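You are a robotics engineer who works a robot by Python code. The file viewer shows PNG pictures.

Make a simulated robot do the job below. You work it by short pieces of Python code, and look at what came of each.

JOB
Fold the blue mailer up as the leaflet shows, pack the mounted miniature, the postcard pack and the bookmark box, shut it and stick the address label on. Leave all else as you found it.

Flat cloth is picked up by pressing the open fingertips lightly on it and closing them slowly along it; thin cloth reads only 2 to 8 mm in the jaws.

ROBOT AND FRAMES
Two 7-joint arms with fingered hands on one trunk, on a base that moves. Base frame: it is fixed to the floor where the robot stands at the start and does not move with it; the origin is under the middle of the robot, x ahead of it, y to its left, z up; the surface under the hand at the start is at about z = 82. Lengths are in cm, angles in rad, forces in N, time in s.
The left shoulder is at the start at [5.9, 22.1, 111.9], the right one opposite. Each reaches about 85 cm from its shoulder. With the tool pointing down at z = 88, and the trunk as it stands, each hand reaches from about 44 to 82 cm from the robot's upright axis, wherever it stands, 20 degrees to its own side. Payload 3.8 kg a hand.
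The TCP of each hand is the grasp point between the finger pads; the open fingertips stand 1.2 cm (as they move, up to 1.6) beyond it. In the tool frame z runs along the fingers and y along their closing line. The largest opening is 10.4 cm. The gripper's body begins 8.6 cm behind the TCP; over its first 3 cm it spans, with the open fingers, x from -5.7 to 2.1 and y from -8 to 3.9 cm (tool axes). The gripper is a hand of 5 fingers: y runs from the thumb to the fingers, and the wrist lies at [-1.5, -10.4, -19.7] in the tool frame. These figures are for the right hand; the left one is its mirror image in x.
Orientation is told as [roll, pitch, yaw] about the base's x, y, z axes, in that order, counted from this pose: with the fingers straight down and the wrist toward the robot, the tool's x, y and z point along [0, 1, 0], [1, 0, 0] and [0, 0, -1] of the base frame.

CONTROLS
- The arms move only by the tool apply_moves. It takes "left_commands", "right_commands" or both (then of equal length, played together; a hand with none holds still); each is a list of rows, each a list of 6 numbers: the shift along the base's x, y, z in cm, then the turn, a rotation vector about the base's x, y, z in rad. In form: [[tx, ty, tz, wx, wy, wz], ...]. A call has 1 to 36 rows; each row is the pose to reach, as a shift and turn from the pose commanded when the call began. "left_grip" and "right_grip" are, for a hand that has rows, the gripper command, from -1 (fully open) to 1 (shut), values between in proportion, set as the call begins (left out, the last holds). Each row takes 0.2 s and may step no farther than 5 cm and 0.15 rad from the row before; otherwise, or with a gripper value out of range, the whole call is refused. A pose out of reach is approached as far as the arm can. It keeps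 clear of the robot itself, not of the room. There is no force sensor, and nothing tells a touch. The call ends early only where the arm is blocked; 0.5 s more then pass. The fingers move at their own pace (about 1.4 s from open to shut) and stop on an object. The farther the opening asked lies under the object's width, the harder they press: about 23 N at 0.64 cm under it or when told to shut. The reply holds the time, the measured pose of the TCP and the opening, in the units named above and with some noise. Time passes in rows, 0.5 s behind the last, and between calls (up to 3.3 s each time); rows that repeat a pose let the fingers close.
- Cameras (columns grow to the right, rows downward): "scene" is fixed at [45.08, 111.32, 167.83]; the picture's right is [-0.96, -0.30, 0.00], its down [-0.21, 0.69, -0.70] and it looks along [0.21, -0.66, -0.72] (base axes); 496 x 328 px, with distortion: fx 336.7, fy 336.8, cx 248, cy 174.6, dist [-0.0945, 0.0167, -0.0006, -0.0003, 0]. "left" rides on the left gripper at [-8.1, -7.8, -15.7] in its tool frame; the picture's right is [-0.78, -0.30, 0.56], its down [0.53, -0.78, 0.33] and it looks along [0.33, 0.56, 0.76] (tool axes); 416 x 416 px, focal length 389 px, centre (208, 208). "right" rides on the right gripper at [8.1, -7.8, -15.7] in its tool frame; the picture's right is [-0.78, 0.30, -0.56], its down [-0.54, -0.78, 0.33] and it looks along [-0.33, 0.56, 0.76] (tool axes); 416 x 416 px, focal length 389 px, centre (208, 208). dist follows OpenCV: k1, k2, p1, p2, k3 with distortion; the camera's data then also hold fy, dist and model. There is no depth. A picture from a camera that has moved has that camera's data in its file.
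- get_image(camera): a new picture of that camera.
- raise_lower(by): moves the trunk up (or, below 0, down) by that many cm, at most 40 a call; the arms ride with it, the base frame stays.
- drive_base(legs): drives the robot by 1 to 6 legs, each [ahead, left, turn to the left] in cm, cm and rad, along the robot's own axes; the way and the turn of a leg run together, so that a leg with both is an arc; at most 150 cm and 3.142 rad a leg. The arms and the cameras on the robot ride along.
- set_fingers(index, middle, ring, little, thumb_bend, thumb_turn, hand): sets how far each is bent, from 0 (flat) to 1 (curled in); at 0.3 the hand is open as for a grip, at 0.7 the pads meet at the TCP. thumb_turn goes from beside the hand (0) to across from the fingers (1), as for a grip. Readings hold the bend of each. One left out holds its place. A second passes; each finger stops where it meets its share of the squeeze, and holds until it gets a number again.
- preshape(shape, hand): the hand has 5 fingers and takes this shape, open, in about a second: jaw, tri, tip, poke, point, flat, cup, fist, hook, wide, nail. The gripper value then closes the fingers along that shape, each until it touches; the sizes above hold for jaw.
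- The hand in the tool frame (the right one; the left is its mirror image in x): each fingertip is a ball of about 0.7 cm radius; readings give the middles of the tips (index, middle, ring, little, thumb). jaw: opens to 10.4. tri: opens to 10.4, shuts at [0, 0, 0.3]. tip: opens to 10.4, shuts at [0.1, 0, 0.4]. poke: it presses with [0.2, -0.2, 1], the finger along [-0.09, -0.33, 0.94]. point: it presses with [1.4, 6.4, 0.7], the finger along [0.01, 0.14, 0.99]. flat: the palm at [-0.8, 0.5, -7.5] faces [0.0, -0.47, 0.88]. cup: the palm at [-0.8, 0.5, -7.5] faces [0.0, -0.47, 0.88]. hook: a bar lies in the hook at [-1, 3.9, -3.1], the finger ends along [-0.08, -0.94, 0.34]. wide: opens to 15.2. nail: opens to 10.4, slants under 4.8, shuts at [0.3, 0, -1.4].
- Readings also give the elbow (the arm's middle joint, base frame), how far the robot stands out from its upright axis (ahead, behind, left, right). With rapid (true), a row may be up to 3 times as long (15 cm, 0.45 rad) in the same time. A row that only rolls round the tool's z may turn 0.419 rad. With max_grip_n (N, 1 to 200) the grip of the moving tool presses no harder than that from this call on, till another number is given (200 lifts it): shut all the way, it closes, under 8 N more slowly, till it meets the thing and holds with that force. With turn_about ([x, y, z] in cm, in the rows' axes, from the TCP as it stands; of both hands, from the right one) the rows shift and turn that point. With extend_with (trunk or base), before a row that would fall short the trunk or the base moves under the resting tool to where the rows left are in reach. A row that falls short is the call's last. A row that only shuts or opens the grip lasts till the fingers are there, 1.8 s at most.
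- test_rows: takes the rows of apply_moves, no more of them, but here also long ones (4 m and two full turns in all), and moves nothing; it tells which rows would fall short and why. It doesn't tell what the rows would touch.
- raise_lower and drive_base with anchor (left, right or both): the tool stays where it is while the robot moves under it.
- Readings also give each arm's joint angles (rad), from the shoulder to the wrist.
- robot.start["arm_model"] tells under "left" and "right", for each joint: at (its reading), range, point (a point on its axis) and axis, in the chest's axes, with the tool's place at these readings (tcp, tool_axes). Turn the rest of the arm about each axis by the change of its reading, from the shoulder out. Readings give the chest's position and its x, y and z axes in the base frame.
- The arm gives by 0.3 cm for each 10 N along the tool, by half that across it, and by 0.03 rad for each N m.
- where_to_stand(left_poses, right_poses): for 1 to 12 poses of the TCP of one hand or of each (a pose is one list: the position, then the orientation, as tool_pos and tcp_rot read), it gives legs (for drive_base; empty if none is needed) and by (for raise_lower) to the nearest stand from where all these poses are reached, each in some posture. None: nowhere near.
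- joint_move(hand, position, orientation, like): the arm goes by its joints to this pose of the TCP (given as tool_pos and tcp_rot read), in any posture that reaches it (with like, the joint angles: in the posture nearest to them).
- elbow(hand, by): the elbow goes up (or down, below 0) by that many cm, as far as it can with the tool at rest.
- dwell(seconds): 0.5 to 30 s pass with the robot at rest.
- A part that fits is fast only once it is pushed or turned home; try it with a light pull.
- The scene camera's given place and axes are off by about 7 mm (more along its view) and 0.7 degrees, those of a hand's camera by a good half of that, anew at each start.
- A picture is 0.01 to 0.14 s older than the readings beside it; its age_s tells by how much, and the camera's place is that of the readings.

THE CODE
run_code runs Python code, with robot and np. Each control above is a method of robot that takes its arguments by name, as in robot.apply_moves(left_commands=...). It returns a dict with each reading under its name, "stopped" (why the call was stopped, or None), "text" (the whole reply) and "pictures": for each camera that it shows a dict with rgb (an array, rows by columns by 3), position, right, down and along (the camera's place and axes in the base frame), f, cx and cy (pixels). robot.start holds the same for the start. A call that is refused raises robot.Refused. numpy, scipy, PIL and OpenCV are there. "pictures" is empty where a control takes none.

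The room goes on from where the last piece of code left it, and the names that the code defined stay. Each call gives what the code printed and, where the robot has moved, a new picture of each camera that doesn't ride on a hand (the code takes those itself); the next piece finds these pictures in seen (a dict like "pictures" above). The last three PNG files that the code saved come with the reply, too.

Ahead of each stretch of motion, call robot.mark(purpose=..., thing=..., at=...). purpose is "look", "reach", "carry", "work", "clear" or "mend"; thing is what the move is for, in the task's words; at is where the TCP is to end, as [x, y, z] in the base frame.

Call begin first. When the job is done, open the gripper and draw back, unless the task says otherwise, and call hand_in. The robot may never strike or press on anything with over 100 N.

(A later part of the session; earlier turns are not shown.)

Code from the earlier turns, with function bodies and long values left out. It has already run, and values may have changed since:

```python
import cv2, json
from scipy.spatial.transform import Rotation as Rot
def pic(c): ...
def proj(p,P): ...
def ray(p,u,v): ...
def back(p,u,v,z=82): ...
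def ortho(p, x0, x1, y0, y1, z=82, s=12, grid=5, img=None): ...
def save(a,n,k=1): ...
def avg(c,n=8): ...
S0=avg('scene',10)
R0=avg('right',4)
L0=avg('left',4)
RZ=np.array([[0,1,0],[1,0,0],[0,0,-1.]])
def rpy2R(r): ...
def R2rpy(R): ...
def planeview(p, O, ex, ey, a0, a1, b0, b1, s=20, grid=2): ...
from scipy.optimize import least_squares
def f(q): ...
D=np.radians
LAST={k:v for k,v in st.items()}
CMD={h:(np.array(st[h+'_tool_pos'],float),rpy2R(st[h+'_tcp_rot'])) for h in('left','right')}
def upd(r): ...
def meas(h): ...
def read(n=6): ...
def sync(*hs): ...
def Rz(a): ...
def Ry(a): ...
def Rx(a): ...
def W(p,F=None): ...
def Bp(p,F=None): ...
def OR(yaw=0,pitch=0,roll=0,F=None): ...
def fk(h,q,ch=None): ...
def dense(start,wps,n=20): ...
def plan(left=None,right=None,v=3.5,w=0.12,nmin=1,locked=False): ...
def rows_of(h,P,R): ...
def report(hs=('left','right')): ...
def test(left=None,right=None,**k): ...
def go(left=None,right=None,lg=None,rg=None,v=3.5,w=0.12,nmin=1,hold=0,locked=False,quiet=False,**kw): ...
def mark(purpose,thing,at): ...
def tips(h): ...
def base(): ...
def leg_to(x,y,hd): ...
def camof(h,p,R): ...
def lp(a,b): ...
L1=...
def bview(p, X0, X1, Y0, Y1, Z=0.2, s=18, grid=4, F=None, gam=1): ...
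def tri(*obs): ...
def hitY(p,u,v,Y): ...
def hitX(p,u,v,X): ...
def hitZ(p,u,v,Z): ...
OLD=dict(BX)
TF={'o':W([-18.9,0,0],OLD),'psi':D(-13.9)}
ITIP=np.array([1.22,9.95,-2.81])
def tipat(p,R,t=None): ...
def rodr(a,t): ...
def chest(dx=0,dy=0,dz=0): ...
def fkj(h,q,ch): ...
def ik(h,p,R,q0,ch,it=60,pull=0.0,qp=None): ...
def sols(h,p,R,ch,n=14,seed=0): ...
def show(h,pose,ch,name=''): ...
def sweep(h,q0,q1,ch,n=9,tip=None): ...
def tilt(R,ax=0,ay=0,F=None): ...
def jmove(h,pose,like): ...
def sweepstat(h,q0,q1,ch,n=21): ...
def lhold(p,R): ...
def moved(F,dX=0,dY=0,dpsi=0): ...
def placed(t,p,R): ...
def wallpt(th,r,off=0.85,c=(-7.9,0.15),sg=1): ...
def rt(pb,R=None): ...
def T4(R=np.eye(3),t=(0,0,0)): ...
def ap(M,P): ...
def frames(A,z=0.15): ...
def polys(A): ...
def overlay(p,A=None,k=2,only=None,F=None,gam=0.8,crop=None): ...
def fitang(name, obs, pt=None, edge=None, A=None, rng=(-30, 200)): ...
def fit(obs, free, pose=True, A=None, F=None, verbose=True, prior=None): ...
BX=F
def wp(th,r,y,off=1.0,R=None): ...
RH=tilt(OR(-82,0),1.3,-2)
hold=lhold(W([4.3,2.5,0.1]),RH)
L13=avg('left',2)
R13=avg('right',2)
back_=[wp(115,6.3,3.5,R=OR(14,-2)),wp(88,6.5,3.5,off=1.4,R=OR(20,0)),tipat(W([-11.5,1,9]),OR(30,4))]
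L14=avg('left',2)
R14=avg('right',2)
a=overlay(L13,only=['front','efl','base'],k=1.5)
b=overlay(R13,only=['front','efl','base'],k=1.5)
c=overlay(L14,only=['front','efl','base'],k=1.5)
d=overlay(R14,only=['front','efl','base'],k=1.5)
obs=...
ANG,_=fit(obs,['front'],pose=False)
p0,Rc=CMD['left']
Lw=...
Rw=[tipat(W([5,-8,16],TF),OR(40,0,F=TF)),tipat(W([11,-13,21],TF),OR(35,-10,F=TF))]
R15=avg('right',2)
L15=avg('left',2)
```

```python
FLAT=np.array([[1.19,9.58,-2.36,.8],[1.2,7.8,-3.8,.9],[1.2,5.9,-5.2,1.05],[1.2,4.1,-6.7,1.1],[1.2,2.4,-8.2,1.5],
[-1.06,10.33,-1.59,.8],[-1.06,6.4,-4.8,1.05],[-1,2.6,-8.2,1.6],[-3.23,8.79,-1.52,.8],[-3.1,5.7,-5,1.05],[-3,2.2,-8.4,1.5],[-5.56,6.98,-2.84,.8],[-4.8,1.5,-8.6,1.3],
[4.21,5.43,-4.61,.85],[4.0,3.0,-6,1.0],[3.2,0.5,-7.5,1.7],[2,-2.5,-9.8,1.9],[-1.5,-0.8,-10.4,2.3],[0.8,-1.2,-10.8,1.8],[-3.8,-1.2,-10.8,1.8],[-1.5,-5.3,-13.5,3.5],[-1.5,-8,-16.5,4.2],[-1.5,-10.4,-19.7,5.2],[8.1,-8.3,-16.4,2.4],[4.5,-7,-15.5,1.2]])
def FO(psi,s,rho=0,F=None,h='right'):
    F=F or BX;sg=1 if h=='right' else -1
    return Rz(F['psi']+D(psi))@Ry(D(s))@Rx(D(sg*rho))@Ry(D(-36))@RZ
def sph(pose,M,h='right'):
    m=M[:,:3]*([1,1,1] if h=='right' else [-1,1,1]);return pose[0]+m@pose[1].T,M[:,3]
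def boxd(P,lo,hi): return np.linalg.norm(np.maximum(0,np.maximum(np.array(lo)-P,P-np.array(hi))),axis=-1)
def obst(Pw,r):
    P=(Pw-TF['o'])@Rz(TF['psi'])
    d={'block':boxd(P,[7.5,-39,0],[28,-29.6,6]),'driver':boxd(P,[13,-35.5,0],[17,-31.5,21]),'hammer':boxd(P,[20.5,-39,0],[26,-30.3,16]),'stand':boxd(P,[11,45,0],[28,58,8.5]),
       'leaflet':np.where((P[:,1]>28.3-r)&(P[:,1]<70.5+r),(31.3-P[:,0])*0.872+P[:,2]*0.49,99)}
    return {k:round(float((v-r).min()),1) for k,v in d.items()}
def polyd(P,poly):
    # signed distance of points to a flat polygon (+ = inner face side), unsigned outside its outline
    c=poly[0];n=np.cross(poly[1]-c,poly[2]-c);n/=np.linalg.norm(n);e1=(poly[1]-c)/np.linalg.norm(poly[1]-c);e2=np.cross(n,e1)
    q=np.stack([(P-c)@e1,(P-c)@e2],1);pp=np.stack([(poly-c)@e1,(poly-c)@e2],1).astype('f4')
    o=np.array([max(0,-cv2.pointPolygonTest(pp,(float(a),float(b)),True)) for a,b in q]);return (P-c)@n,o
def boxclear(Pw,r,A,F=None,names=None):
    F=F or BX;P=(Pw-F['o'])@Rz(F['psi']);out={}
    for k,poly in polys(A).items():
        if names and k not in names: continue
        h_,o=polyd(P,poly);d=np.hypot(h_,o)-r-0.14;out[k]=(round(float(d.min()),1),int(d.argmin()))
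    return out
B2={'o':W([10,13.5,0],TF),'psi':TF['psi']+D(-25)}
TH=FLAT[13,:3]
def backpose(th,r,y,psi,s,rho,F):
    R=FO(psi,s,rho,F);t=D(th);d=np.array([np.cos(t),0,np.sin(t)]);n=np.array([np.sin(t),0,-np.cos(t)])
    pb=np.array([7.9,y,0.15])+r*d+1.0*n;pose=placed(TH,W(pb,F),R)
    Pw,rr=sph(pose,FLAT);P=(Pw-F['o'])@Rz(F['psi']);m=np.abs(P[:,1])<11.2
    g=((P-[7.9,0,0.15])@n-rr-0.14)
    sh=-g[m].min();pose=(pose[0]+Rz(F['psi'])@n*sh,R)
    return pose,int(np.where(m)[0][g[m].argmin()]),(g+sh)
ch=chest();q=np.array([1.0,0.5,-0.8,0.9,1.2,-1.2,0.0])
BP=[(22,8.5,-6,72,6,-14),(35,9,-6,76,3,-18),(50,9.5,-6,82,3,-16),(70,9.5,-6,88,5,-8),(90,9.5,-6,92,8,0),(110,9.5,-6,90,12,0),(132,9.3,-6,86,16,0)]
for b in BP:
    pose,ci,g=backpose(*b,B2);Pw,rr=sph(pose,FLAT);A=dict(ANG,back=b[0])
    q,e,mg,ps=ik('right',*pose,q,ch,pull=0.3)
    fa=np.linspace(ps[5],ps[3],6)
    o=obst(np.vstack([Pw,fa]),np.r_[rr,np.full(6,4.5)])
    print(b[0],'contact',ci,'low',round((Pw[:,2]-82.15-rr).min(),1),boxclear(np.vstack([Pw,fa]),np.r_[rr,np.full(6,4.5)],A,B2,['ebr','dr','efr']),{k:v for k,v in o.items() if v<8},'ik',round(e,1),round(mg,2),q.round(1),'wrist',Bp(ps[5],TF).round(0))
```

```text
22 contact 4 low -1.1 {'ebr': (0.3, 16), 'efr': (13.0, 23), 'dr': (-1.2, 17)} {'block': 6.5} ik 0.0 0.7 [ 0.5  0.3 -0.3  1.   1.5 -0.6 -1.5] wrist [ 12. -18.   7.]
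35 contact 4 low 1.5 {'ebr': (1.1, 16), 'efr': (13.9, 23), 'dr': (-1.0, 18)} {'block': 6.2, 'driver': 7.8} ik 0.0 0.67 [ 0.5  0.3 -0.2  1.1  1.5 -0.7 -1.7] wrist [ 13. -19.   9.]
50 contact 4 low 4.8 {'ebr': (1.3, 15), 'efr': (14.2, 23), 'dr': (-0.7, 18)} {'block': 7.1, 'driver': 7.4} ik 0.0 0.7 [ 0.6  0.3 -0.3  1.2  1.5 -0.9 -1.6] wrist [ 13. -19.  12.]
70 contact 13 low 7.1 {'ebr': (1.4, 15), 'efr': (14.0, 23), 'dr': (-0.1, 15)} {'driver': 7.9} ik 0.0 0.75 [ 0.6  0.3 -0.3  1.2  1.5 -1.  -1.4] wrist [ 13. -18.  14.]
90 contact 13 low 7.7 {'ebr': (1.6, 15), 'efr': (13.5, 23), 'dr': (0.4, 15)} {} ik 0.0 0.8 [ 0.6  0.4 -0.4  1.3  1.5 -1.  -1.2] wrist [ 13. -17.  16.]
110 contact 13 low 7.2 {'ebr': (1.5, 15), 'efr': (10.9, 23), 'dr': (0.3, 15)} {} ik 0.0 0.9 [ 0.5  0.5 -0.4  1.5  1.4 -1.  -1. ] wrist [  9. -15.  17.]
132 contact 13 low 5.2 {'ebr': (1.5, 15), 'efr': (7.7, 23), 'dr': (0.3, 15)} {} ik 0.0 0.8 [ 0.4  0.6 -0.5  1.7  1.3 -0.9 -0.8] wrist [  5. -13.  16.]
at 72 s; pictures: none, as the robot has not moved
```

```python
def lerpF(Fa,Fb,t): return {'o':Fa['o']+(Fb['o']-Fa['o'])*t,'psi':Fa['psi']+(Fb['psi']-Fa['psi'])*t}
BXp={'o':W([0,0.2,0]),'psi':BX['psi']+D(1.5)}
pb=Bp(CMD['left'][0],BXp);Rb=Rz(-BXp['psi'])@CMD['left'][1];print(pb)
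def lpinch(F,h,pit,dx=0): return (W(pb+[dx,0,h],F),Rz(F['psi'])@Ry(D(pit))@Rb)
Lw=[lpinch(lerpF(BXp,B2,t),h,pit,dx) for t,h,pit,dx in[(0.08,1.5,0,0),(0.5,3.5,-2,0),(0.85,8,-6,0.3),(1,13,-10,0.8)]]
if test(Lw):
    mark('carry','blue mailer',Lw[-1][0])
    go(Lw,v=2.2,w=0.07)
    R16=avg('right',2);L16=avg('left',2)
    save(np.hstack([L16['rgb'],R16['rgb']]),'lr.png',2)
    S=avg('scene',6);save(S['rgb'][30:180,200:400],'s.png',6)
```

```text
[-7.86563386 -0.49427108  2.7       ]
9 rows: every row is in reach
left fingertips at the last pose, as now bent (base frame): [[45.8, -2.2, 97.5], [46.7, -1.0, 97.6], [47.6, 0.3, 97.9], [48.4, 1.8, 99.2], [45.1, -1.1, 97.4]]
t 75.5 rows 13
 left: box [-10.57  18.89  15.64] err [ 0.17  0.07 -0.06] rot [ 0.2 -0.1  0. ] grip 0.01 bend [0.68, 0.71, 0.71, 0.72, 0.72, 1.0] q [0.86, 0.95, -0.98, 2.4, 0.61, -1.25, 0.83] elbow [-28.  60.  26.]
 right: box [-16.08 -15.94  16.53] err [0.04 0.21 0.03] rot [0.  0.2 0.2] grip 0.01 bend [0.0, 0.0, 0.0, 0.0, 0.7, 0.0] q [0.41, 1.84, -0.59, 2.24, 1.76, -0.4, -0.18] elbow [-58. -32.  45.]
at 76 s; pictures: scene, lr.png, s.png
```

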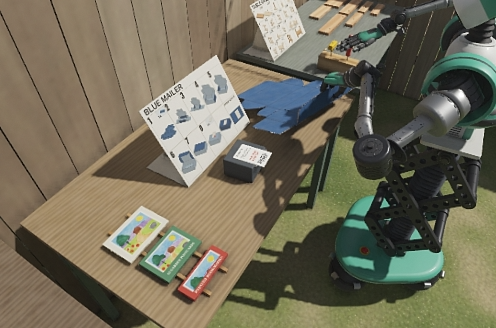

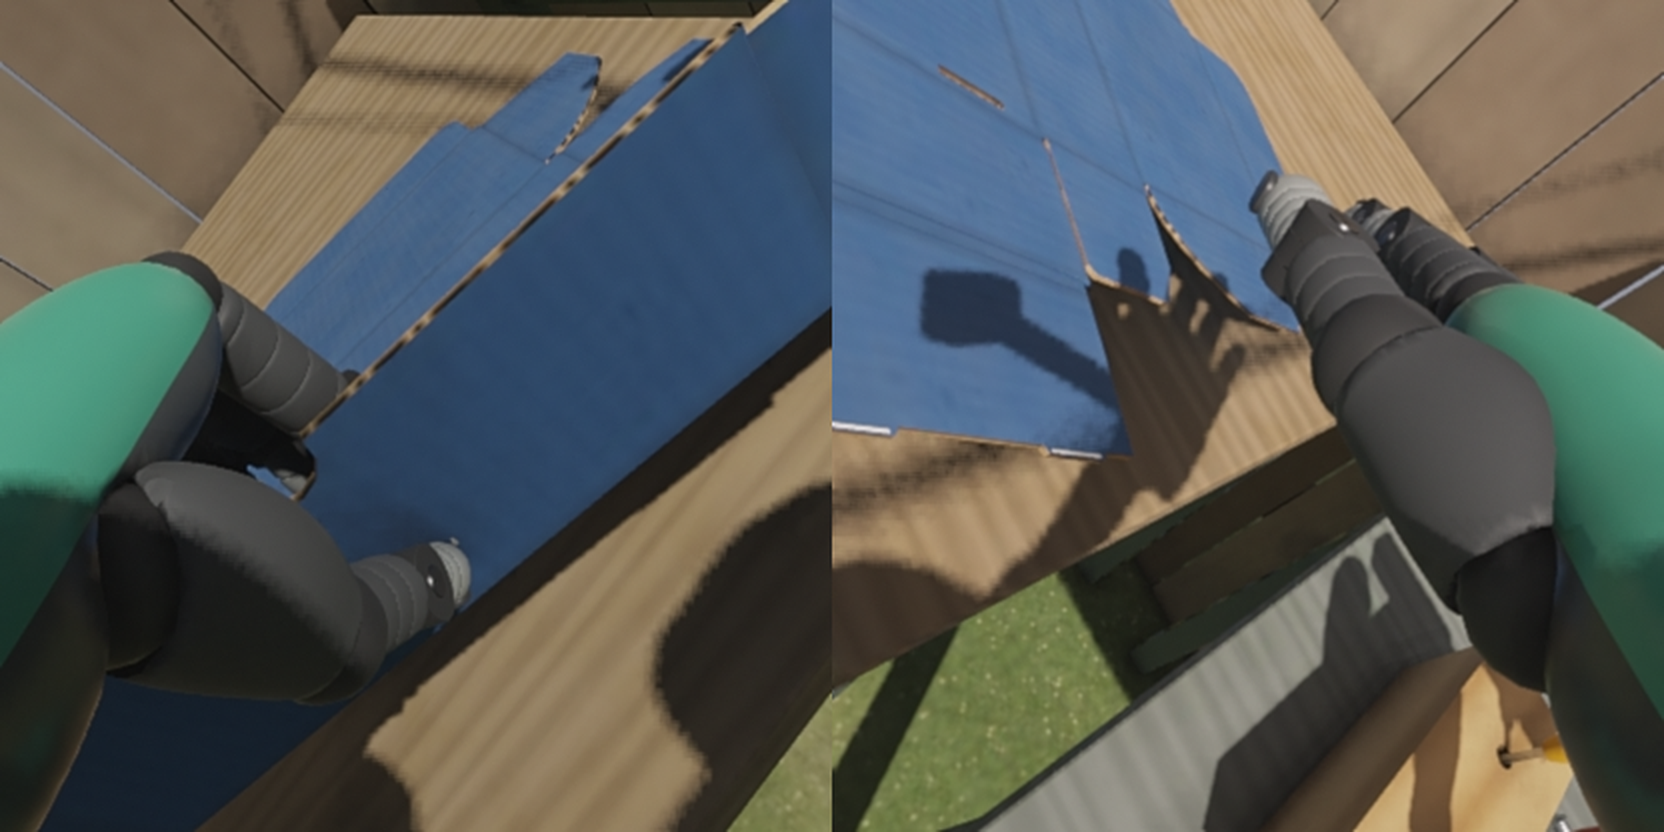

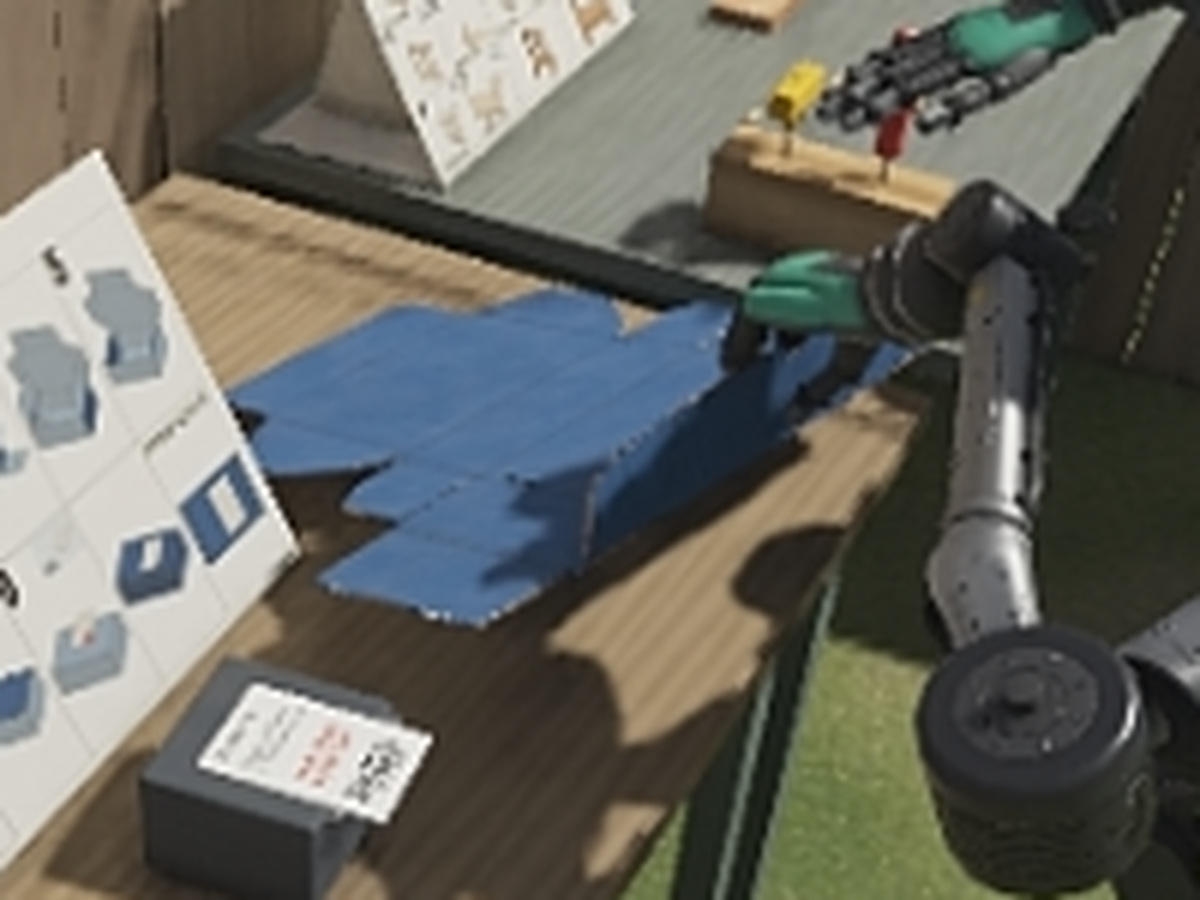

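```python
print(LAST['right_fingertips'])
def fit6(obs,free,A=None,F=None,x0=None,pri=0.02):
    A0=dict(A or ANG);F0=F or BX
    def M_(x): return T4(Rz(F0['psi']),F0['o'])@T4(Rot.from_euler('xyz',D(x[3:6])).as_matrix(),x[:3])
    def res(x):
        A=dict(A0);A.update({n:A0[n]+x[6+j] for j,n in enumerate(free)});Fr=frames(A);M=M_(x);r=[]
        for o in obs:
            p,u,v,n=o[:4];P=ap(M@Fr[n],np.array(o[4:]));d=ray(p,u,v);c=p['position']
            if len(P)==1: r+=list(proj(p,P[0])[0]-[u,v])
            else: nn=np.cross(P[0]-c,P[1]-c);r.append(p['f']*d@nn/np.linalg.norm(nn))
        return np.r_[r,0.005*x[:6],pri*x[6:]]
    s=least_squares(res,np.r_[x0 if x0 is not None else np.zeros(6),np.zeros(len(free))]);A=dict(A0);A.update({n:A0[n]+s.x[6+j] for j,n in enumerate(free)})
    print('xyz rpy',s.x[:6].round(1),{n:round(A[n],1) for n in free},s.fun[:-len(s.x)].round(1));return A,M_(s.x)
r_=lambda u,v:((u-832)/2,v/2)
obs=[(R16,*r_(1045,138),'base',[7.85,-11.9,.13]),(R16,*r_(1087,283),'base',[7.8,-19.5,.13]),(R16,*r_(1133,455),'base',[7.4,-27.65,.13]),(R16,*r_(1148,185),'lid',[0,-11.1,.13]),(R16,*r_(970,86),'base',[3.95,-11.35,.13]),
(L16,285,26.5,'dr',[12.4,-6.5,.13]),(L16,300,29,'dr',[6.7,-6.4,.13]),(L16,370,12.5,'front',[-7.3,-11.7,0]),(L16,274,81,'lid',[0,-11.1,.13]),
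(S,200+318/6,30+580/6,'base',[7.4,27.65,0]),(S,200+482/6,30+627/6,'base',[-7.4,27.65,0]),(S,200+400/6,30+307/6,'tuck',[6.5,-10.2,0])]
A6,M6=fit6(obs,['front','back'],F=B2,x0=[0,0,10,0,15,0])
Fr=frames(A6)
for n,p in[('ebr',[0.3,-7.4,0]),('ebr',[5.7,-7.4,0]),('dr',[6.7,-6.4,0]),('dr',[12.4,-6.5,0]),('lid',[0,-11.1,0]),('lid',[0,0,0]),('tuck',[7,0,0]),('base',[7.4,-27.7,0]),('base',[-7.9,0,0]),('base',[-7.4,27.7,0]),('base',[7.4,27.7,0])]:
    w=ap(M6@Fr[n],p);print(n,p,Bp(w,B2).round(1),Bp(w,TF).round(1))
```

```text
[[1.19, 9.58, -2.36], [-1.06, 10.66, -1.96], [-3.3, 9.75, -2.45], [-5.48, 7.59, -3.63], [4.15, 5.69, -4.71]]
xyz rpy [ 0.6  1.  10.8  0.2 21.9  8.6] {'front': np.float64(64.2), 'back': np.float64(6.8)} [-1.1  0.8 -0.5 -1.   1.2  1.6 -0.1 -0.5  1.7 -0.9 -0.8 -0.4  0.2  0.6
 -0.3  0.6  0.9  0.5  1.5 -0.2  2.1 -2.6  3.9 -0.5]
ebr [0.3, -7.4, 0] [ 11.  -16.8   7.8] [12.9 -6.4  7.8]
ebr [5.7, -7.4, 0] [ 16.1 -16.    6.4] [17.9 -7.8  6.4]
dr [6.7, -6.4, 0] [ 24.  -13.2   4.2] [26.1 -8.6  4.2]
dr [12.4, -6.5, 0] [ 29.4 -12.5   2.7] [ 31.4 -10.3   2.7]
lid [0, -11.1, 0] [16.6 -7.9  6. ] [21.8 -0.7  6. ]
lid [0, 0, 0] [15.   3.1  6. ] [24.9 10.   6. ]
tuck [7, 0, 0] [36.3  6.3  0.2] [45.6  3.9  0.2]
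base [7.4, -27.7, 0] [ 11.5 -25.4   8.1] [  9.7 -14.4   8.1]
base [-7.9, 0, 0] [-6.6 -0.1 13.9] [ 4.  16.2 13.9]
base [-7.4, 27.7, 0] [-10.2  27.3  13.8] [12.3 42.6 13.8]
base [7.4, 27.7, 0] [ 3.3 29.4  8.3] [25.5 38.7  8.3]
at 76 s; pictures: none, as the robot has not moved
```

```python
FT=np.array(LAST['right_fingertips'])
FLAT[[0,5,8,11,13],:3]=FT;FLAT[9,:3]=[-3.15,6.0,-5.3];TH=FLAT[13,:3];MT=FLAT[5,:3]
B3={'o':W([0.2,0.9,0],B2),'psi':B2['psi']+D(8.6)}
def clearM(Pw,r,A,M,names=None):
    out={}
    for k,poly in polys(A).items():
        if names and k not in names: continue
        h_,o=polyd(Pw,ap(M,poly));d=np.hypot(h_,o)-r-0.14
        if d.min()<2.5: out[k]=(round(float(d.min()),1),int(d.argmin()))
    return out
def MF(F): return T4(Rz(F['psi']),F['o'])
def checkpath(h,wps,model,A,M,n=3,q=None,start=None):
    P,R=dense(start or CMD[h],wps,n);R=R.as_matrix();q=np.array(LAST[h+'_joint angles']) if q is None else q;ch=chest()
    for i,(p,r) in enumerate(zip(P,R)):
        Pw,rr=sph((p,r),model,h);q,e,mg,ps=ik(h,p,r,q,ch,it=25,pull=0.2)
        Pw=np.vstack([Pw,np.linspace(ps[5],ps[3],6)[1:]]);rr=np.r_[rr,np.full(5,4.5)]
        Ai=A(i/n) if callable(A) else A
        print(f'{i/n:.1f} low {(Pw[:,2]-82.15-rr).min():.1f}',clearM(Pw,rr,Ai,M),{k:v for k,v in obst(Pw,rr).items() if v<5},'ik',round(e,1),round(mg,2))
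Rw=[placed(MT,W([14.5,-25.5,14],B3),FO(54,10,0,B3)),placed(MT,W([16.5,-23.5,3.6],B3),FO(55,9,0,B3)),placed(MT,W([17.3,-17,2.7],B3),FO(60,7,0,B3)),placed(MT,W([17.8,-9,2.6],B3),FO(65,6,0,B3)),placed(MT,W([19,-3,2.7],B3),FO(69,5,0,B3))]
checkpath('right',Rw,FLAT,A6,M6)
test(None,Rw)
```

```text
0.0 low 19.5 {} {} ik 0.0 0.27
0.3 low 17.6 {} {} ik 0.0 0.36
0.7 low 15.5 {} {} ik 0.0 0.46
1.0 low 12.8 {} {} ik 0.0 0.57
1.3 low 8.9 {'ir': (1.0, 14)} {} ik 0.0 0.68
1.7 low 4.7 {'ir': (1.0, 14)} {'block': 2.6} ik 0.0 0.81
2.0 low 2.2 {} {'block': 1.5} ik 0.0 0.91
2.3 low 1.6 {} {'block': 1.1} ik 0.0 0.96
2.7 low 1.2 {} {'block': 1.2} ik 0.0 0.98
3.0 low 0.9 {'ebr': (2.4, 1), 'dr': (2.0, 5), 'ir': (1.8, 18)} {'block': 0.9} ik 0.0 0.91
3.3 low 0.8 {'ebr': (2.1, 2), 'dr': (1.3, 8), 'ir': (1.7, 20)} {'block': 1.4} ik 0.0 0.85
3.7 low 0.7 {'lid': (1.7, 5), 'ebr': (1.1, 7), 'dr': (1.1, 11), 'ir': (0.6, 20)} {'block': 2.7} ik 0.0 0.8
4.0 low 0.6 {'back': (2.2, 1), 'lid': (1.2, 8), 'ebr': (0.6, 7), 'dr': (0.9, 9), 'ir': (-0.7, 21)} {'block': 4.5} ik 0.0 0.76
4.3 low 0.6 {'back': (2.0, 2), 'lid': (1.1, 11), 'ebr': (0.1, 17), 'dr': (0.8, 9), 'ir': (-1.2, 21)} {} ik 0.0 0.72
4.7 low 0.5 {'back': (1.6, 7), 'lid': (0.7, 9), 'ebr': (-0.2, 17), 'dr': (0.3, 10), 'ir': (-2.3, 22)} {} ik 0.0 0.69
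5.0 low 0.5 {'back': (0.5, 7), 'lid': (0.5, 9), 'ebr': (-0.4, 20), 'dr': (-0.1, 10), 'sr': (2.5, 24), 'ir': (-2.6, 22)} {} ik 0.0 0.65
14 rows: every row is in reach
right fingertips at the last pose, as now bent (base frame): [[64.6, -16.0, 84.6], [66.9, -17.2, 84.8], [67.5, -19.3, 84.8], [67.0, -22.7, 84.6], [59.2, -16.7, 84.6]]
at 76 s; pictures: scene
```

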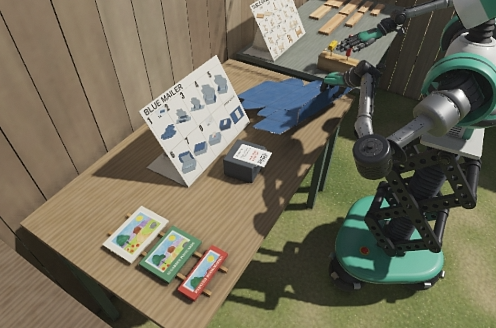

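```python
pinchTF=Bp(CMD['left'][0],TF);print(pinchTF)
Lt=(W([-0.8,19.3,15.7],TF),Rz(TF['psi']+D(-34))@Ry(D(12))@Rb)
# predicted pose of the blank: same tilt, true yaw -26
Mp=T4(np.eye(3),Lt[0])@T4(Rz(D(-26+16.4)))@T4(np.eye(3),-CMD['left'][0])@M6
o5=ap(Mp,[7.9,0,0]);B5={'o':np.r_[o5[:2],82.15]-Rz(TF['psi']+D(-26))@[7.9,0,0],'psi':TF['psi']+D(-26)}
print(Bp(B5['o'],TF))
Rw=[placed(MT,W([19,-23,14],B5),FO(62,16,0,B5)),placed(MT,W([20,-20.5,4.5],B5),FO(65,16,0,B5))]
Rw2=[placed(MT,W([20.5,-19,2.0],B5),FO(66,15,0,B5)),placed(MT,W([22,-13,1.8],B5),FO(68,12,0,B5))]
checkpath('right',Rw+Rw2,FLAT,A6,Mp,n=2)
print(obst(np.vstack([ap(Mp,v) for v in polys(A6).values()]),0))
test([Lt],Rw+Rw2)
```

```text
[ 3.38747302 16.03810417 15.7       ]
[ 5.80628358 16.39055594  0.        ]
0.0 low 19.5 {} {} ik 0.0 0.27
0.5 low 16.4 {} {} ik 0.0 0.28
1.0 low 13.2 {} {} ik 0.0 0.34
1.5 low 8.4 {} {} ik 0.0 0.46
2.0 low 3.7 {'dr': (2.4, 5)} {} ik 0.0 0.62
2.5 low 2.2 {'dr': (2.0, 5)} {} ik 0.0 0.68
3.0 low 1.2 {'dr': (1.9, 5)} {} ik 0.0 0.73
3.5 low 0.9 {'dr': (1.2, 8)} {} ik 0.0 0.8
4.0 low 0.9 {'lid': (2.0, 5), 'dr': (0.3, 11), 'ir': (1.3, 23)} {} ik 0.0 0.87
{'block': 18.3, 'driver': 20.9, 'hammer': 19.0, 'stand': 5.4, 'leaflet': 9.8}
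9 rows: every row is in reach
left fingertips at the last pose, as now bent (base frame): [[42.1, 1.9, 97.2], [43.4, 3.1, 97.4], [44.6, 4.2, 97.8], [45.8, 5.1, 99.0], [41.8, 3.1, 97.7]]
right fingertips at the last pose, as now bent (base frame): [[54.4, -24.3, 83.9], [56.4, -25.8, 83.9], [56.6, -28.1, 84.0], [55.5, -31.3, 84.2], [49.0, -23.9, 84.4]]
at 76 s; pictures: scene
```

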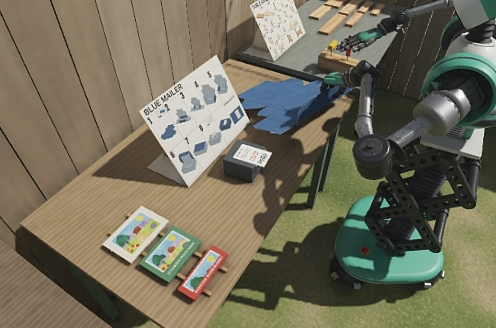

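```python
mark('reach','back wall of the mailer',Rw[-1][0])
go([Lt],Rw,v=2.5,w=0.09)
R17=avg('right',2);L17=avg('left',2);S=avg('scene',4)
def overlayM(p,A,M,k=2,only=None,gam=0.8,crop=None):
    im=np.ascontiguousarray(cv2.resize((255*(np.clip(p['rgb'],0,255)/255)**gam).astype('u1'),None,fx=k,fy=k,interpolation=cv2.INTER_CUBIC))
    for n,P in polys(A).items():
        if only and n not in only: continue
        P=ap(M,P)
        for i in range(len(P)):
            uv,z=proj(p,np.linspace(P[i],P[(i+1)%len(P)],12))
            for j in range(11):
                if z[j]>3 and z[j+1]>3 and np.abs(uv[j:j+2]).max()<1500: cv2.line(im,tuple(np.round(uv[j]*k*8).astype(int)),tuple(np.round(uv[j+1]*k*8).astype(int)),(255,230,0),1,cv2.LINE_AA,3)
    if crop: im=im[int(crop[1]*k):int(crop[3]*k),int(crop[0]*k):int(crop[2]*k)]
    return im
save(np.hstack([overlayM(L17,A6,Mp),overlayM(R17,A6,Mp)]),'lr.png')
save(overlayM(S,A6,Mp,k=6,crop=(200,30,400,180)),'s.png')
```

```text
t 78.3 rows 9
 left: box [-14.24  22.97  15.66] err [ 0.06  0.22 -0.04] rot [ 0.  0. -0.] grip 0.01 bend [0.68, 0.71, 0.71, 0.72, 0.71, 1.0] q [1.0, 0.93, -0.95, 2.31, 1.09, -1.5, 0.58] elbow [-26.  59.  28.]
 right: box [-12.68 -13.13  -0.99] err [ 0.1   0.07 -0.  ] rot [ 0.1  0.2 -0.3] grip 0.01 bend [0.0, 0.0, 0.0, 0.0, 0.7, 0.0] q [0.25, 1.3, -0.77, 1.9, 1.68, -0.16, -0.65] elbow [-54. -31.  29.]
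at 78 s; pictures: scene, lr.png, s.png
```

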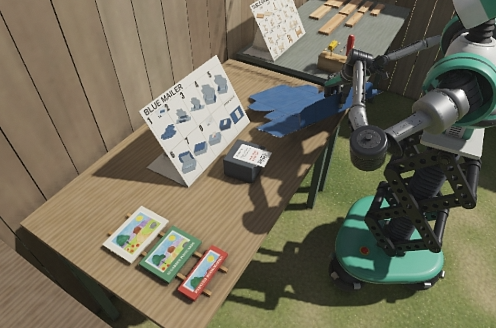

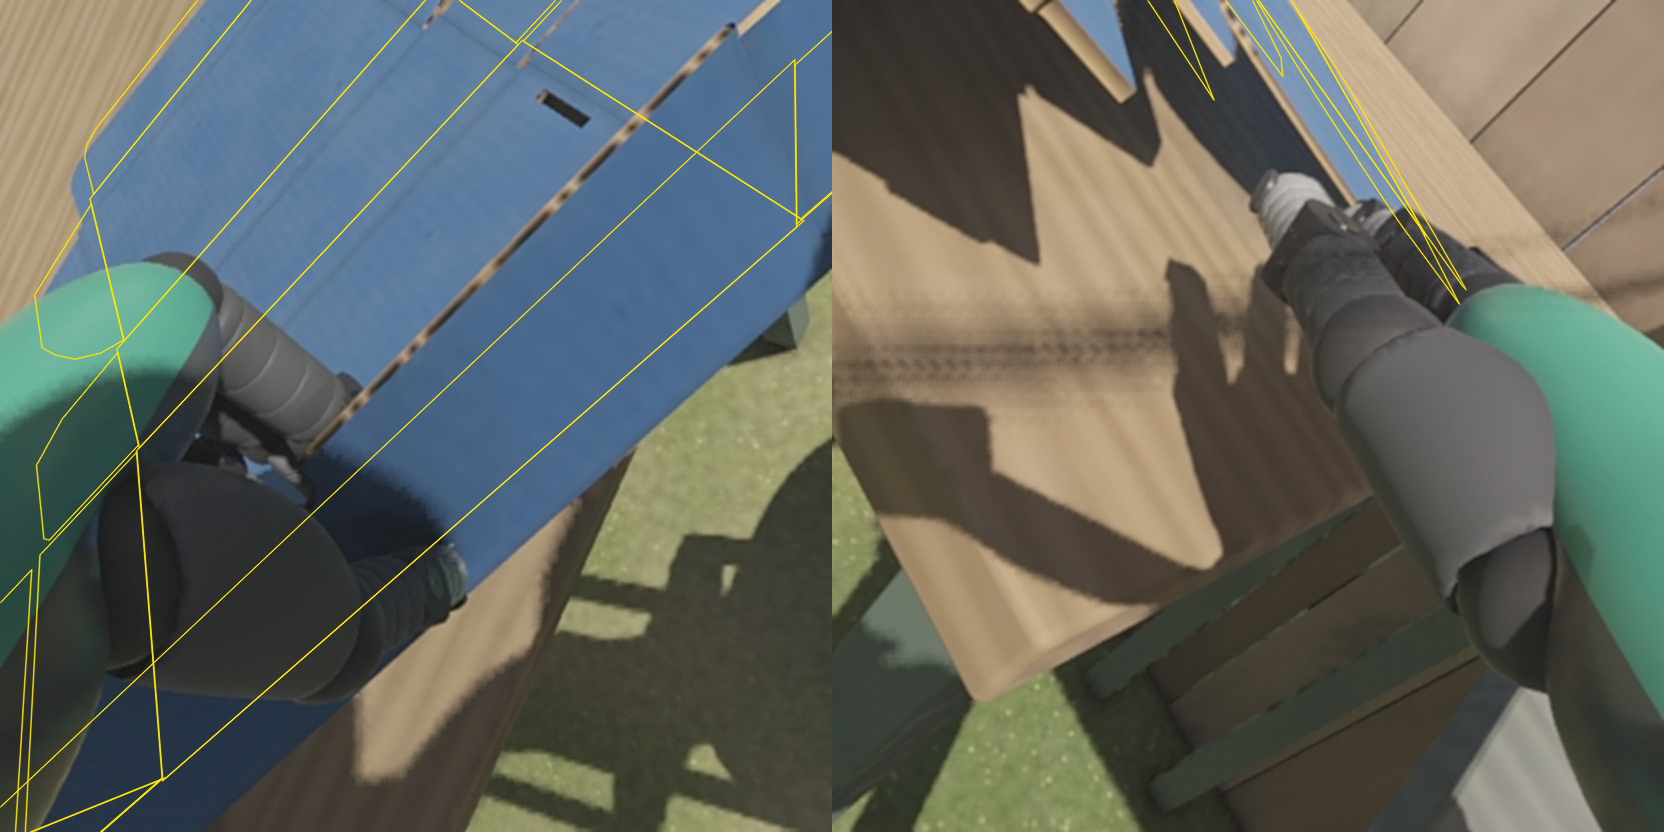

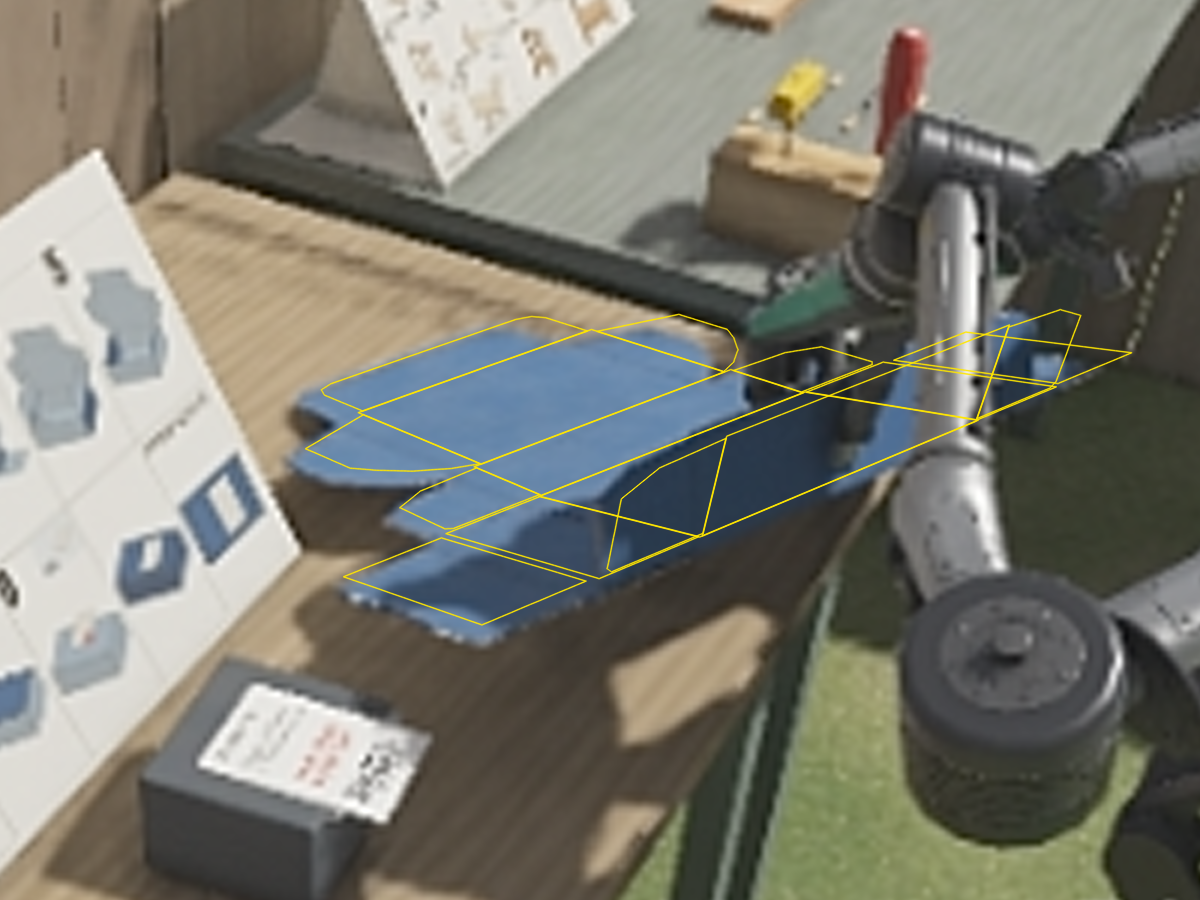

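```python
obs=[(R17,*r_(1128,98),'base',[7.4,-27.65,0]),(R17,*r_(1228,65),'ebr',[5.7,-7.4,0]),(R17,*r_(1262,80),'dr',[6.7,-6.4,0],[12.4,-6.5,0]),(R17,*r_(1350,201),'dr',[6.7,-6.4,0],[12.4,-6.5,0]),
(L17,281.5,54,'base',[3.95,-11.35,.13]),(L17,260,33,'base',[7.85,-11.9,.13]),(L17,213.5,13.5,'lid',[0,-11.1,.13]),(L17,366,13.5,'front',[-7.3,-11.7,0]),
(S,200+338/6,30+595/6,'base',[7.4,27.65,0]),(S,200+487/6,30+645/6,'base',[-7.4,27.65,0]),(S,200+288/6,30+463/6,'dl',[12.4,6.5,0])]
A7,M7=fit6(obs,['front','back','lid'],A=A6,F=B5,x0=[0,0,10,0,20,0],pri=0.1)
Fr=frames(A7)
for n,p in[('ebr',[0.3,-7.4,0]),('ebr',[5.7,-7.4,0]),('dr',[2.7,-3.8,0]),('dr',[6.7,-6.4,0]),('dr',[12.4,-6.5,0]),('lid',[0,-11.1,0]),('tuck',[7,0,0]),('base',[7.4,-27.7,0]),('base',[-7.9,0,0])]:
    w=ap(M7@Fr[n],p);print(n,p,Bp(w,B5).round(1),Bp(w,TF).round(1))
Rw2=[placed(MT,W([19.3,-18.6,1.5],B5),FO(66,13,0,B5)),placed(MT,W([20.5,-12.5,1.5],B5),FO(68,10,0,B5))]
checkpath('right',Rw2,FLAT,A7,M7,n=3)
```

```text
xyz rpy [-0.5  0.5 10.9  2.2 22.6  1.8] {'front': np.float64(80.2), 'back': np.float64(6.0), 'lid': np.float64(0.7)} [ 0.5 -0.1  2.3 -0.3 -1.6  0.1 -1.2  1.6  1.9  1.7  1.2 -0.1 -0.1  0.3
  1.9 -2.3  1.5 -3.4  2.5 -0.4]
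ebr [0.3, -7.4, 0] [  7.4 -18.4   7.3] [ 4.4 -3.4  7.3]
ebr [5.7, -7.4, 0] [ 12.6 -18.3   5.7] [ 9.1 -5.6  5.7]
dr [2.7, -3.8, 0] [ 16.8 -13.9   4.6] [14.8 -3.5  4.6]
dr [6.7, -6.4, 0] [ 20.7 -16.4   3.4] [17.2 -7.5  3.4]
dr [12.4, -6.5, 0] [ 26.2 -16.4   1.9] [22.2 -9.8  1.9]
lid [0, -11.1, 0] [ 14.2 -10.2   5.5] [14.1  1.   5.5]
tuck [7, 0, 0] [35.4  1.4 -0.2] [38.3  2.1 -0.2]
base [7.4, -27.7, 0] [  6.8 -27.    7.2] [  0.1 -10.9   7.2]
base [-7.9, 0, 0] [-7.7  0.2 14.1] [-1.  20.  14.1]
0.0 low 3.7 {} {} ik 0.0 0.62
0.3 low 2.3 {} {} ik 0.0 0.66
0.7 low 1.1 {} {} ik 0.0 0.7
1.0 low 0.6 {'dr': (2.3, 5)} {} ik 0.0 0.72
1.3 low 0.5 {'dr': (1.6, 5)} {} ik 0.0 0.75
1.7 low 0.4 {'dr': (0.8, 8)} {} ik 0.0 0.8
2.0 low 0.3 {'lid': (2.3, 5), 'ebr': (2.5, 4), 'dr': (0.5, 11), 'ir': (1.8, 23)} {} ik 0.0 0.86
at 78 s; pictures: none, as the robot has not moved
```

```python
B4={'o':W([10.2,13,0],TF),'psi':TF['psi']+D(-25)}
Lend=(W([-8.35,-0.5,2.75],B4),Rz(B4['psi']+D(-3))@Ry(D(-6))@Rb)
Lmid=((CMD['left'][0]+Lend[0])/2+[0,0,0.0],Rz(B4['psi']+D(-6))@Ry(D(4))@Rb)
Bm=lerpF(B5,B4,0.5)
R1w=[placed(MT,W([21.5,-11.5,3.2],Bm),FO(70,11,0,Bm)),placed(MT,W([22.5,-10.5,4.4],B4),FO(73,10,0,B4))]
P3,ci,g=backpose(30,10.5,-7,77,6,-6,B4)
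print(Bp(P3[0]+P3[1]@MT,B4).round(1))
Mt=MF(B4)@T4(t=(-7.9,0,0))@T4(Ry(D(-11)))@T4(t=(7.9,0,0))
checkpath('right',R1w[1:]+[P3],FLAT,dict(A7,back=-3,front=88),Mt,n=2,start=R1w[0])
if test([Lmid,Lend],Rw2+R1w+[P3]):
    mark('reach','back wall of the mailer',Rw2[-1][0])
    go(None,Rw2,v=2.0,quiet=True)
    R18=avg('right',2)
    mark('carry','blue mailer',Lend[0])
    go([Lmid,Lend],R1w,v=2.0,w=0.08,locked=True,quiet=True)
    R19=avg('right',2);L19=avg('left',2);S=avg('scene',4);report()
    At=dict(A7,back=-3,front=88,lid=0)
    save(np.hstack([overlayM(R18,A7,M7,k=1.4),overlayM(L19,At,Mt,k=1.4),overlayM(R19,At,Mt,k=1.4)]),'lr.png')
    save(overlayM(S,At,Mt,k=6,crop=(200,30,400,180)),'s.png')
```

```text
[23.9 -2.6  5. ]
0.0 low 2.2 {'back': (0.7, 0), 'lid': (0.4, 0), 'ebr': (-1.1, 14), 'dr': (-0.0, 1), 'sr': (1.6, 15), 'ir': (1.7, 16)} {'block': 2.9} ik 0.0 0.98
0.5 low 2.9 {'back': (2.2, 13), 'lid': (0.0, 0), 'ebr': (-0.8, 14), 'dr': (-1.0, 9)} {'block': 1.3, 'driver': 3.8} ik 0.0 1.09
1.0 low 3.2 {'back': (1.9, 13), 'lid': (-0.3, 0), 'ebr': (-0.0, 14), 'dr': (-1.2, 6)} {'block': 1.0, 'driver': 1.7} ik 0.0 1.02
1.5 low 2.9 {'back': (1.6, 13), 'lid': (-0.8, 1), 'tuck': (2.5, 11), 'ebr': (0.9, 15), 'dr': (-1.1, 9)} {'block': 1.4, 'driver': 1.6} ik 0.0 0.88
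2.0 low 2.6 {'back': (0.8, 15), 'lid': (-1.1, 6), 'tuck': (2.0, 11), 'ebr': (0.8, 15), 'dr': (-1.6, 15), 'ir': (2.2, 23)} {'block': 4.3} ik 0.0 0.74
10 rows: every row is in reach
left fingertips at the last pose, as now bent (base frame): [[44.8, -2.0, 84.4], [45.7, -0.8, 84.6], [46.7, 0.6, 85.0], [47.4, 1.9, 86.2], [44.2, -0.8, 84.5]]
right fingertips at the last pose, as now bent (base frame): [[66.1, -22.0, 86.7], [68.3, -23.1, 87.1], [68.9, -25.2, 87.3], [68.4, -28.6, 87.5], [60.7, -22.6, 86.4]]
 left: box [-11.71  19.2    2.92] err [-0.03  0.17  0.17] rot [ 0.   0.1 -0.1] grip 0.01 bend [0.69, 0.71, 0.71, 0.72, 0.71, 1.0] q [0.65, 0.92, -1.12, 2.23, 0.38, -1.01, 0.79] elbow [-30.  59.  23.]
 right: box [  0.59 -11.24  -2.12] err [ 0.19  0.13 -0.09] rot [ 0.1  0.2 -0.1] grip 0.01 bend [0.0, 0.02, 0.0, 0.0, 0.7, 0.0] q [0.52, 0.75, -0.64, 1.31, 1.89, -0.62, -1.22] elbow [-45. -24.  20.]
at 82 s; pictures: scene, lr.png, s.png
```

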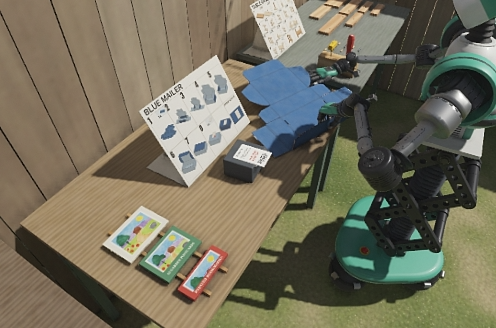

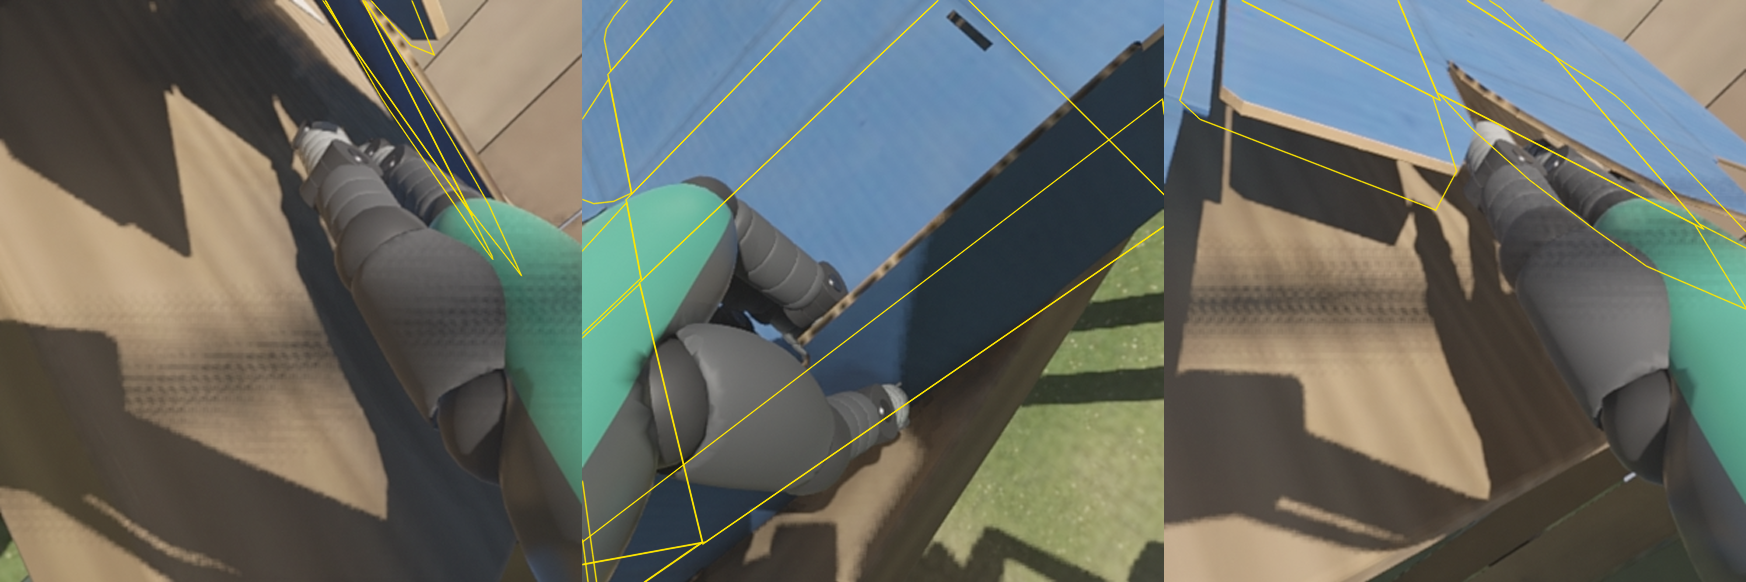

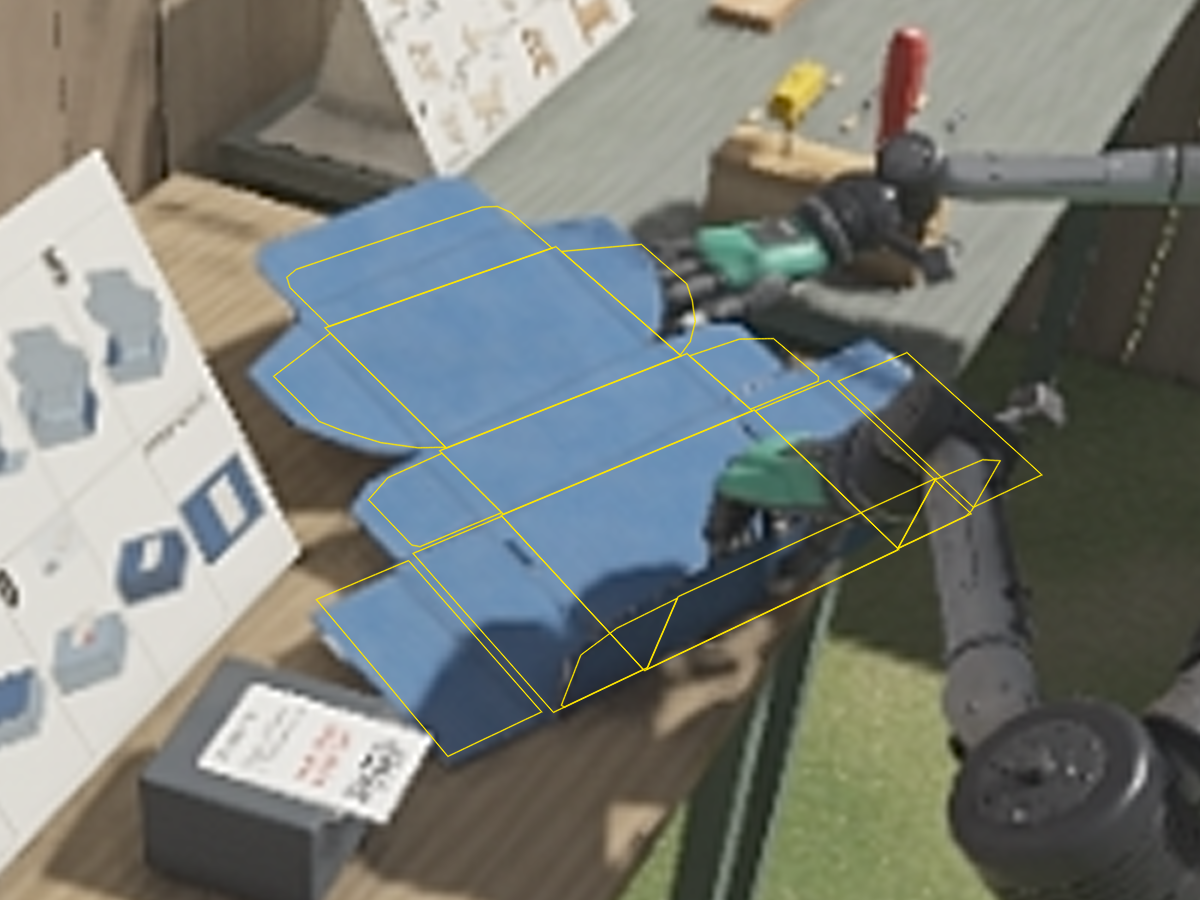

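```python
BX0={'o':W([-0.7,0.4,0],OLD),'psi':D(-16.3)}
cal=[(W([-7.4,27.65,.2],BX0),215+542/7,972/7),(W([7.4,27.65,.2],BX0),215+330/7,885/7),(W([27.75,-17.6,.2],BX0),215+470/8,40+218/8),(W([-7.4,-27.65,.2],BX0),215+1030/8,40+310/8),
(back(R0,547/3,392/3,82.1),750/3,369/3),(back(L0,582/3,140/3,82.1),565/3,561/3),
(tri((L1,681/2.5,972/2.5),(L0,991/3,63/3))[0],200+432/6,30+735/6),(tri((L1,606/2.5,694/2.5),(R0,152/3,18/3))[0],200+257/6,30+683/6),
(back(L0,378/3,167/3,84.0),425/3,617/3),(back(L0,385/3,303/3,84.0),508/3,661/3)]
def adj(p,x):
    q=dict(p);Rr=Rot.from_rotvec(D(x[3:6])).as_matrix();q['position']=p['position']+x[:3]
    for k in('right','down','along'):q[k]=Rr@p[k]
    return q
f=lambda x:np.r_[np.concatenate([proj(adj(S0,x),P)[0]-[u,v] for P,u,v in cal]),x[:3]/0.6,x[3:]/0.6]
s=least_squares(f,np.zeros(6));print(s.x.round(2),f(np.zeros(6))[:-6].round(1),s.fun[:-6].round(1));SX=s.x
def scene(n=4): return adj(avg('scene',n),SX)
Sc=adj(S,SX)
obs=[(L19,(970-582)/1.4,30/1.4,'base',[3.95,-11.35,.13]),(L19,(1137-582)/1.4,45/1.4,'front',[-7.3,-11.7,0]),
(R19,(1222-1164)/1.4,92/1.4,'ebr',[0.2,-7,0]),(R19,(1457-1164)/1.4,169/1.4,'ebr',[5.7,-7.4,0]),(R19,(1450-1164)/1.4,63/1.4,'lid',[0,-11.1,0])]
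obs+=[(Sc,200+u/6,30+v/6,n,p) for u,v,n,p in[(313,622,'base',[7.4,27.65,0]),(450,770,'base',[-7.4,27.65,0]),(250,372,'dl',[12.4,6.5,0]),(258,262,'tuck',[6.5,10.2,0]),(455,178,'tuck',[6.5,-10.2,0]),(868,340,'base',[7.4,-27.65,0]),(518,553,'base',[3.95,11.35,0])]]
A8,M8=fit6(obs,['front','back','lid'],A=At,F=B4,x0=[0,0,1.5,0,-11,0],pri=0.1)
print(Bp(ap(M8,[-7.9,0,0]),B4).round(1),tips('left'),Bp(meas('left')[0],B4))
```

```text
[-0.35 -0.37  0.22  0.1   0.14 -0.51] [ 4.9  0.6  3.2  0.1  3.5  1.   4.9  1.1  2.7 -0.3  2.6 -0.3  4.7 -0.8
  3.   0.   2.9 -1.5  6.4 -0.7] [ 1.1  0.3 -0.6  0.  -0.4  0.6  1.   0.6 -1.1 -0.4 -1.2  0.2  0.8 -0.8
 -0.9  0.2 -1.  -0.7  2.6 -0. ]
xyz rpy [-0.6  0.3  2.1 -0.6 -7.   2.9] {'front': np.float64(86.9), 'back': np.float64(6.5), 'lid': np.float64(0.2)} [-0.3  3.2  0.2 -0.3 -1.4 -1.1  4.2  2.3 -2.2 -1.  -2.3 -0.5 -0.9 -1.3
 -1.4 -0.1 -1.6 -0.4  0.3  0.2 -0.1  0.3  0.6  0.4]
[-8.4 -0.1  1.1] [[-11.53  18.39   2.59]
 [-10.63  19.58   2.67]
 [ -9.72  21.09   2.99]
 [ -8.94  22.45   4.24]
 [-12.15  19.6    2.62]] [-8.47229247 -0.37386113  2.92      ]
at 82 s; pictures: none, as the robot has not moved
```

```python
B6={'o':W([-0.5,0.3,0],B4),'psi':B4['psi']+D(2.9)};BX=B6
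P3,ci,g=backpose(30,9.8,-6,75,6,-4,B6)
Mt=MF(B6)@T4(t=(-7.9,0,0))@T4(Ry(D(-11)))@T4(t=(7.9,0,0))
checkpath('right',[P3],FLAT,dict(A8,back=0),Mt,n=4)
LF4=np.array([1.1,4.6,0.45])   # middle fingertip at grip -0.5
RHb=OR(0,-13,0)
holdb=placed(LF4,W([-3.4,-4.2,0.1]),RHb)
Lw=[(W([-8.0,-3.5,2.4]),OR(0,-9,0)),(holdb[0]+[0,0,1.8],RHb),holdb]
print(Bp(holdb[0]));test(Lw,[P3])
```

```text
0.0 low 3.2 {'lid': (0.8, 0), 'ebr': (-0.0, 14), 'dr': (-0.6, 6)} {'block': 1.0, 'driver': 1.7} ik 0.0 1.09
0.2 low 2.8 {'back': (0.9, 13), 'lid': (0.2, 1), 'ebr': (-0.2, 14), 'dr': (-0.7, 2)} {'block': 1.7, 'driver': 2.4} ik 0.0 0.96
0.5 low 2.3 {'back': (0.8, 13), 'lid': (-0.1, 2), 'ebr': (-0.4, 15), 'dr': (-1.6, 7), 'ir': (1.9, 23)} {'block': 2.8, 'driver': 3.8} ik 0.0 0.85
0.8 low 1.8 {'back': (0.8, 14), 'lid': (-0.4, 3), 'ebr': (0.3, 15), 'dr': (-1.5, 4), 'ir': (1.3, 23)} {'block': 4.1} ik 0.0 0.76
1.0 low 1.3 {'back': (0.7, 15), 'lid': (-1.0, 4), 'ebr': (0.8, 16), 'dr': (-1.9, 17), 'sr': (1.7, 23), 'ir': (0.9, 23)} {} ik 0.0 0.67
[-7.98333027 -5.3        -0.49630832]
5 rows: every row is in reach
left fingertips at the last pose, as now bent (base frame): [[41.9, -5.9, 81.4], [42.7, -4.6, 81.4], [43.4, -3.0, 81.8], [44.0, -1.6, 82.9], [41.2, -4.7, 81.2]]
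right fingertips at the last pose, as now bent (base frame): [[67.2, -20.0, 85.4], [69.4, -21.1, 85.5], [70.0, -23.3, 85.8], [69.6, -26.6, 85.9], [61.8, -20.7, 85.2]]
at 82 s; pictures: scene
```

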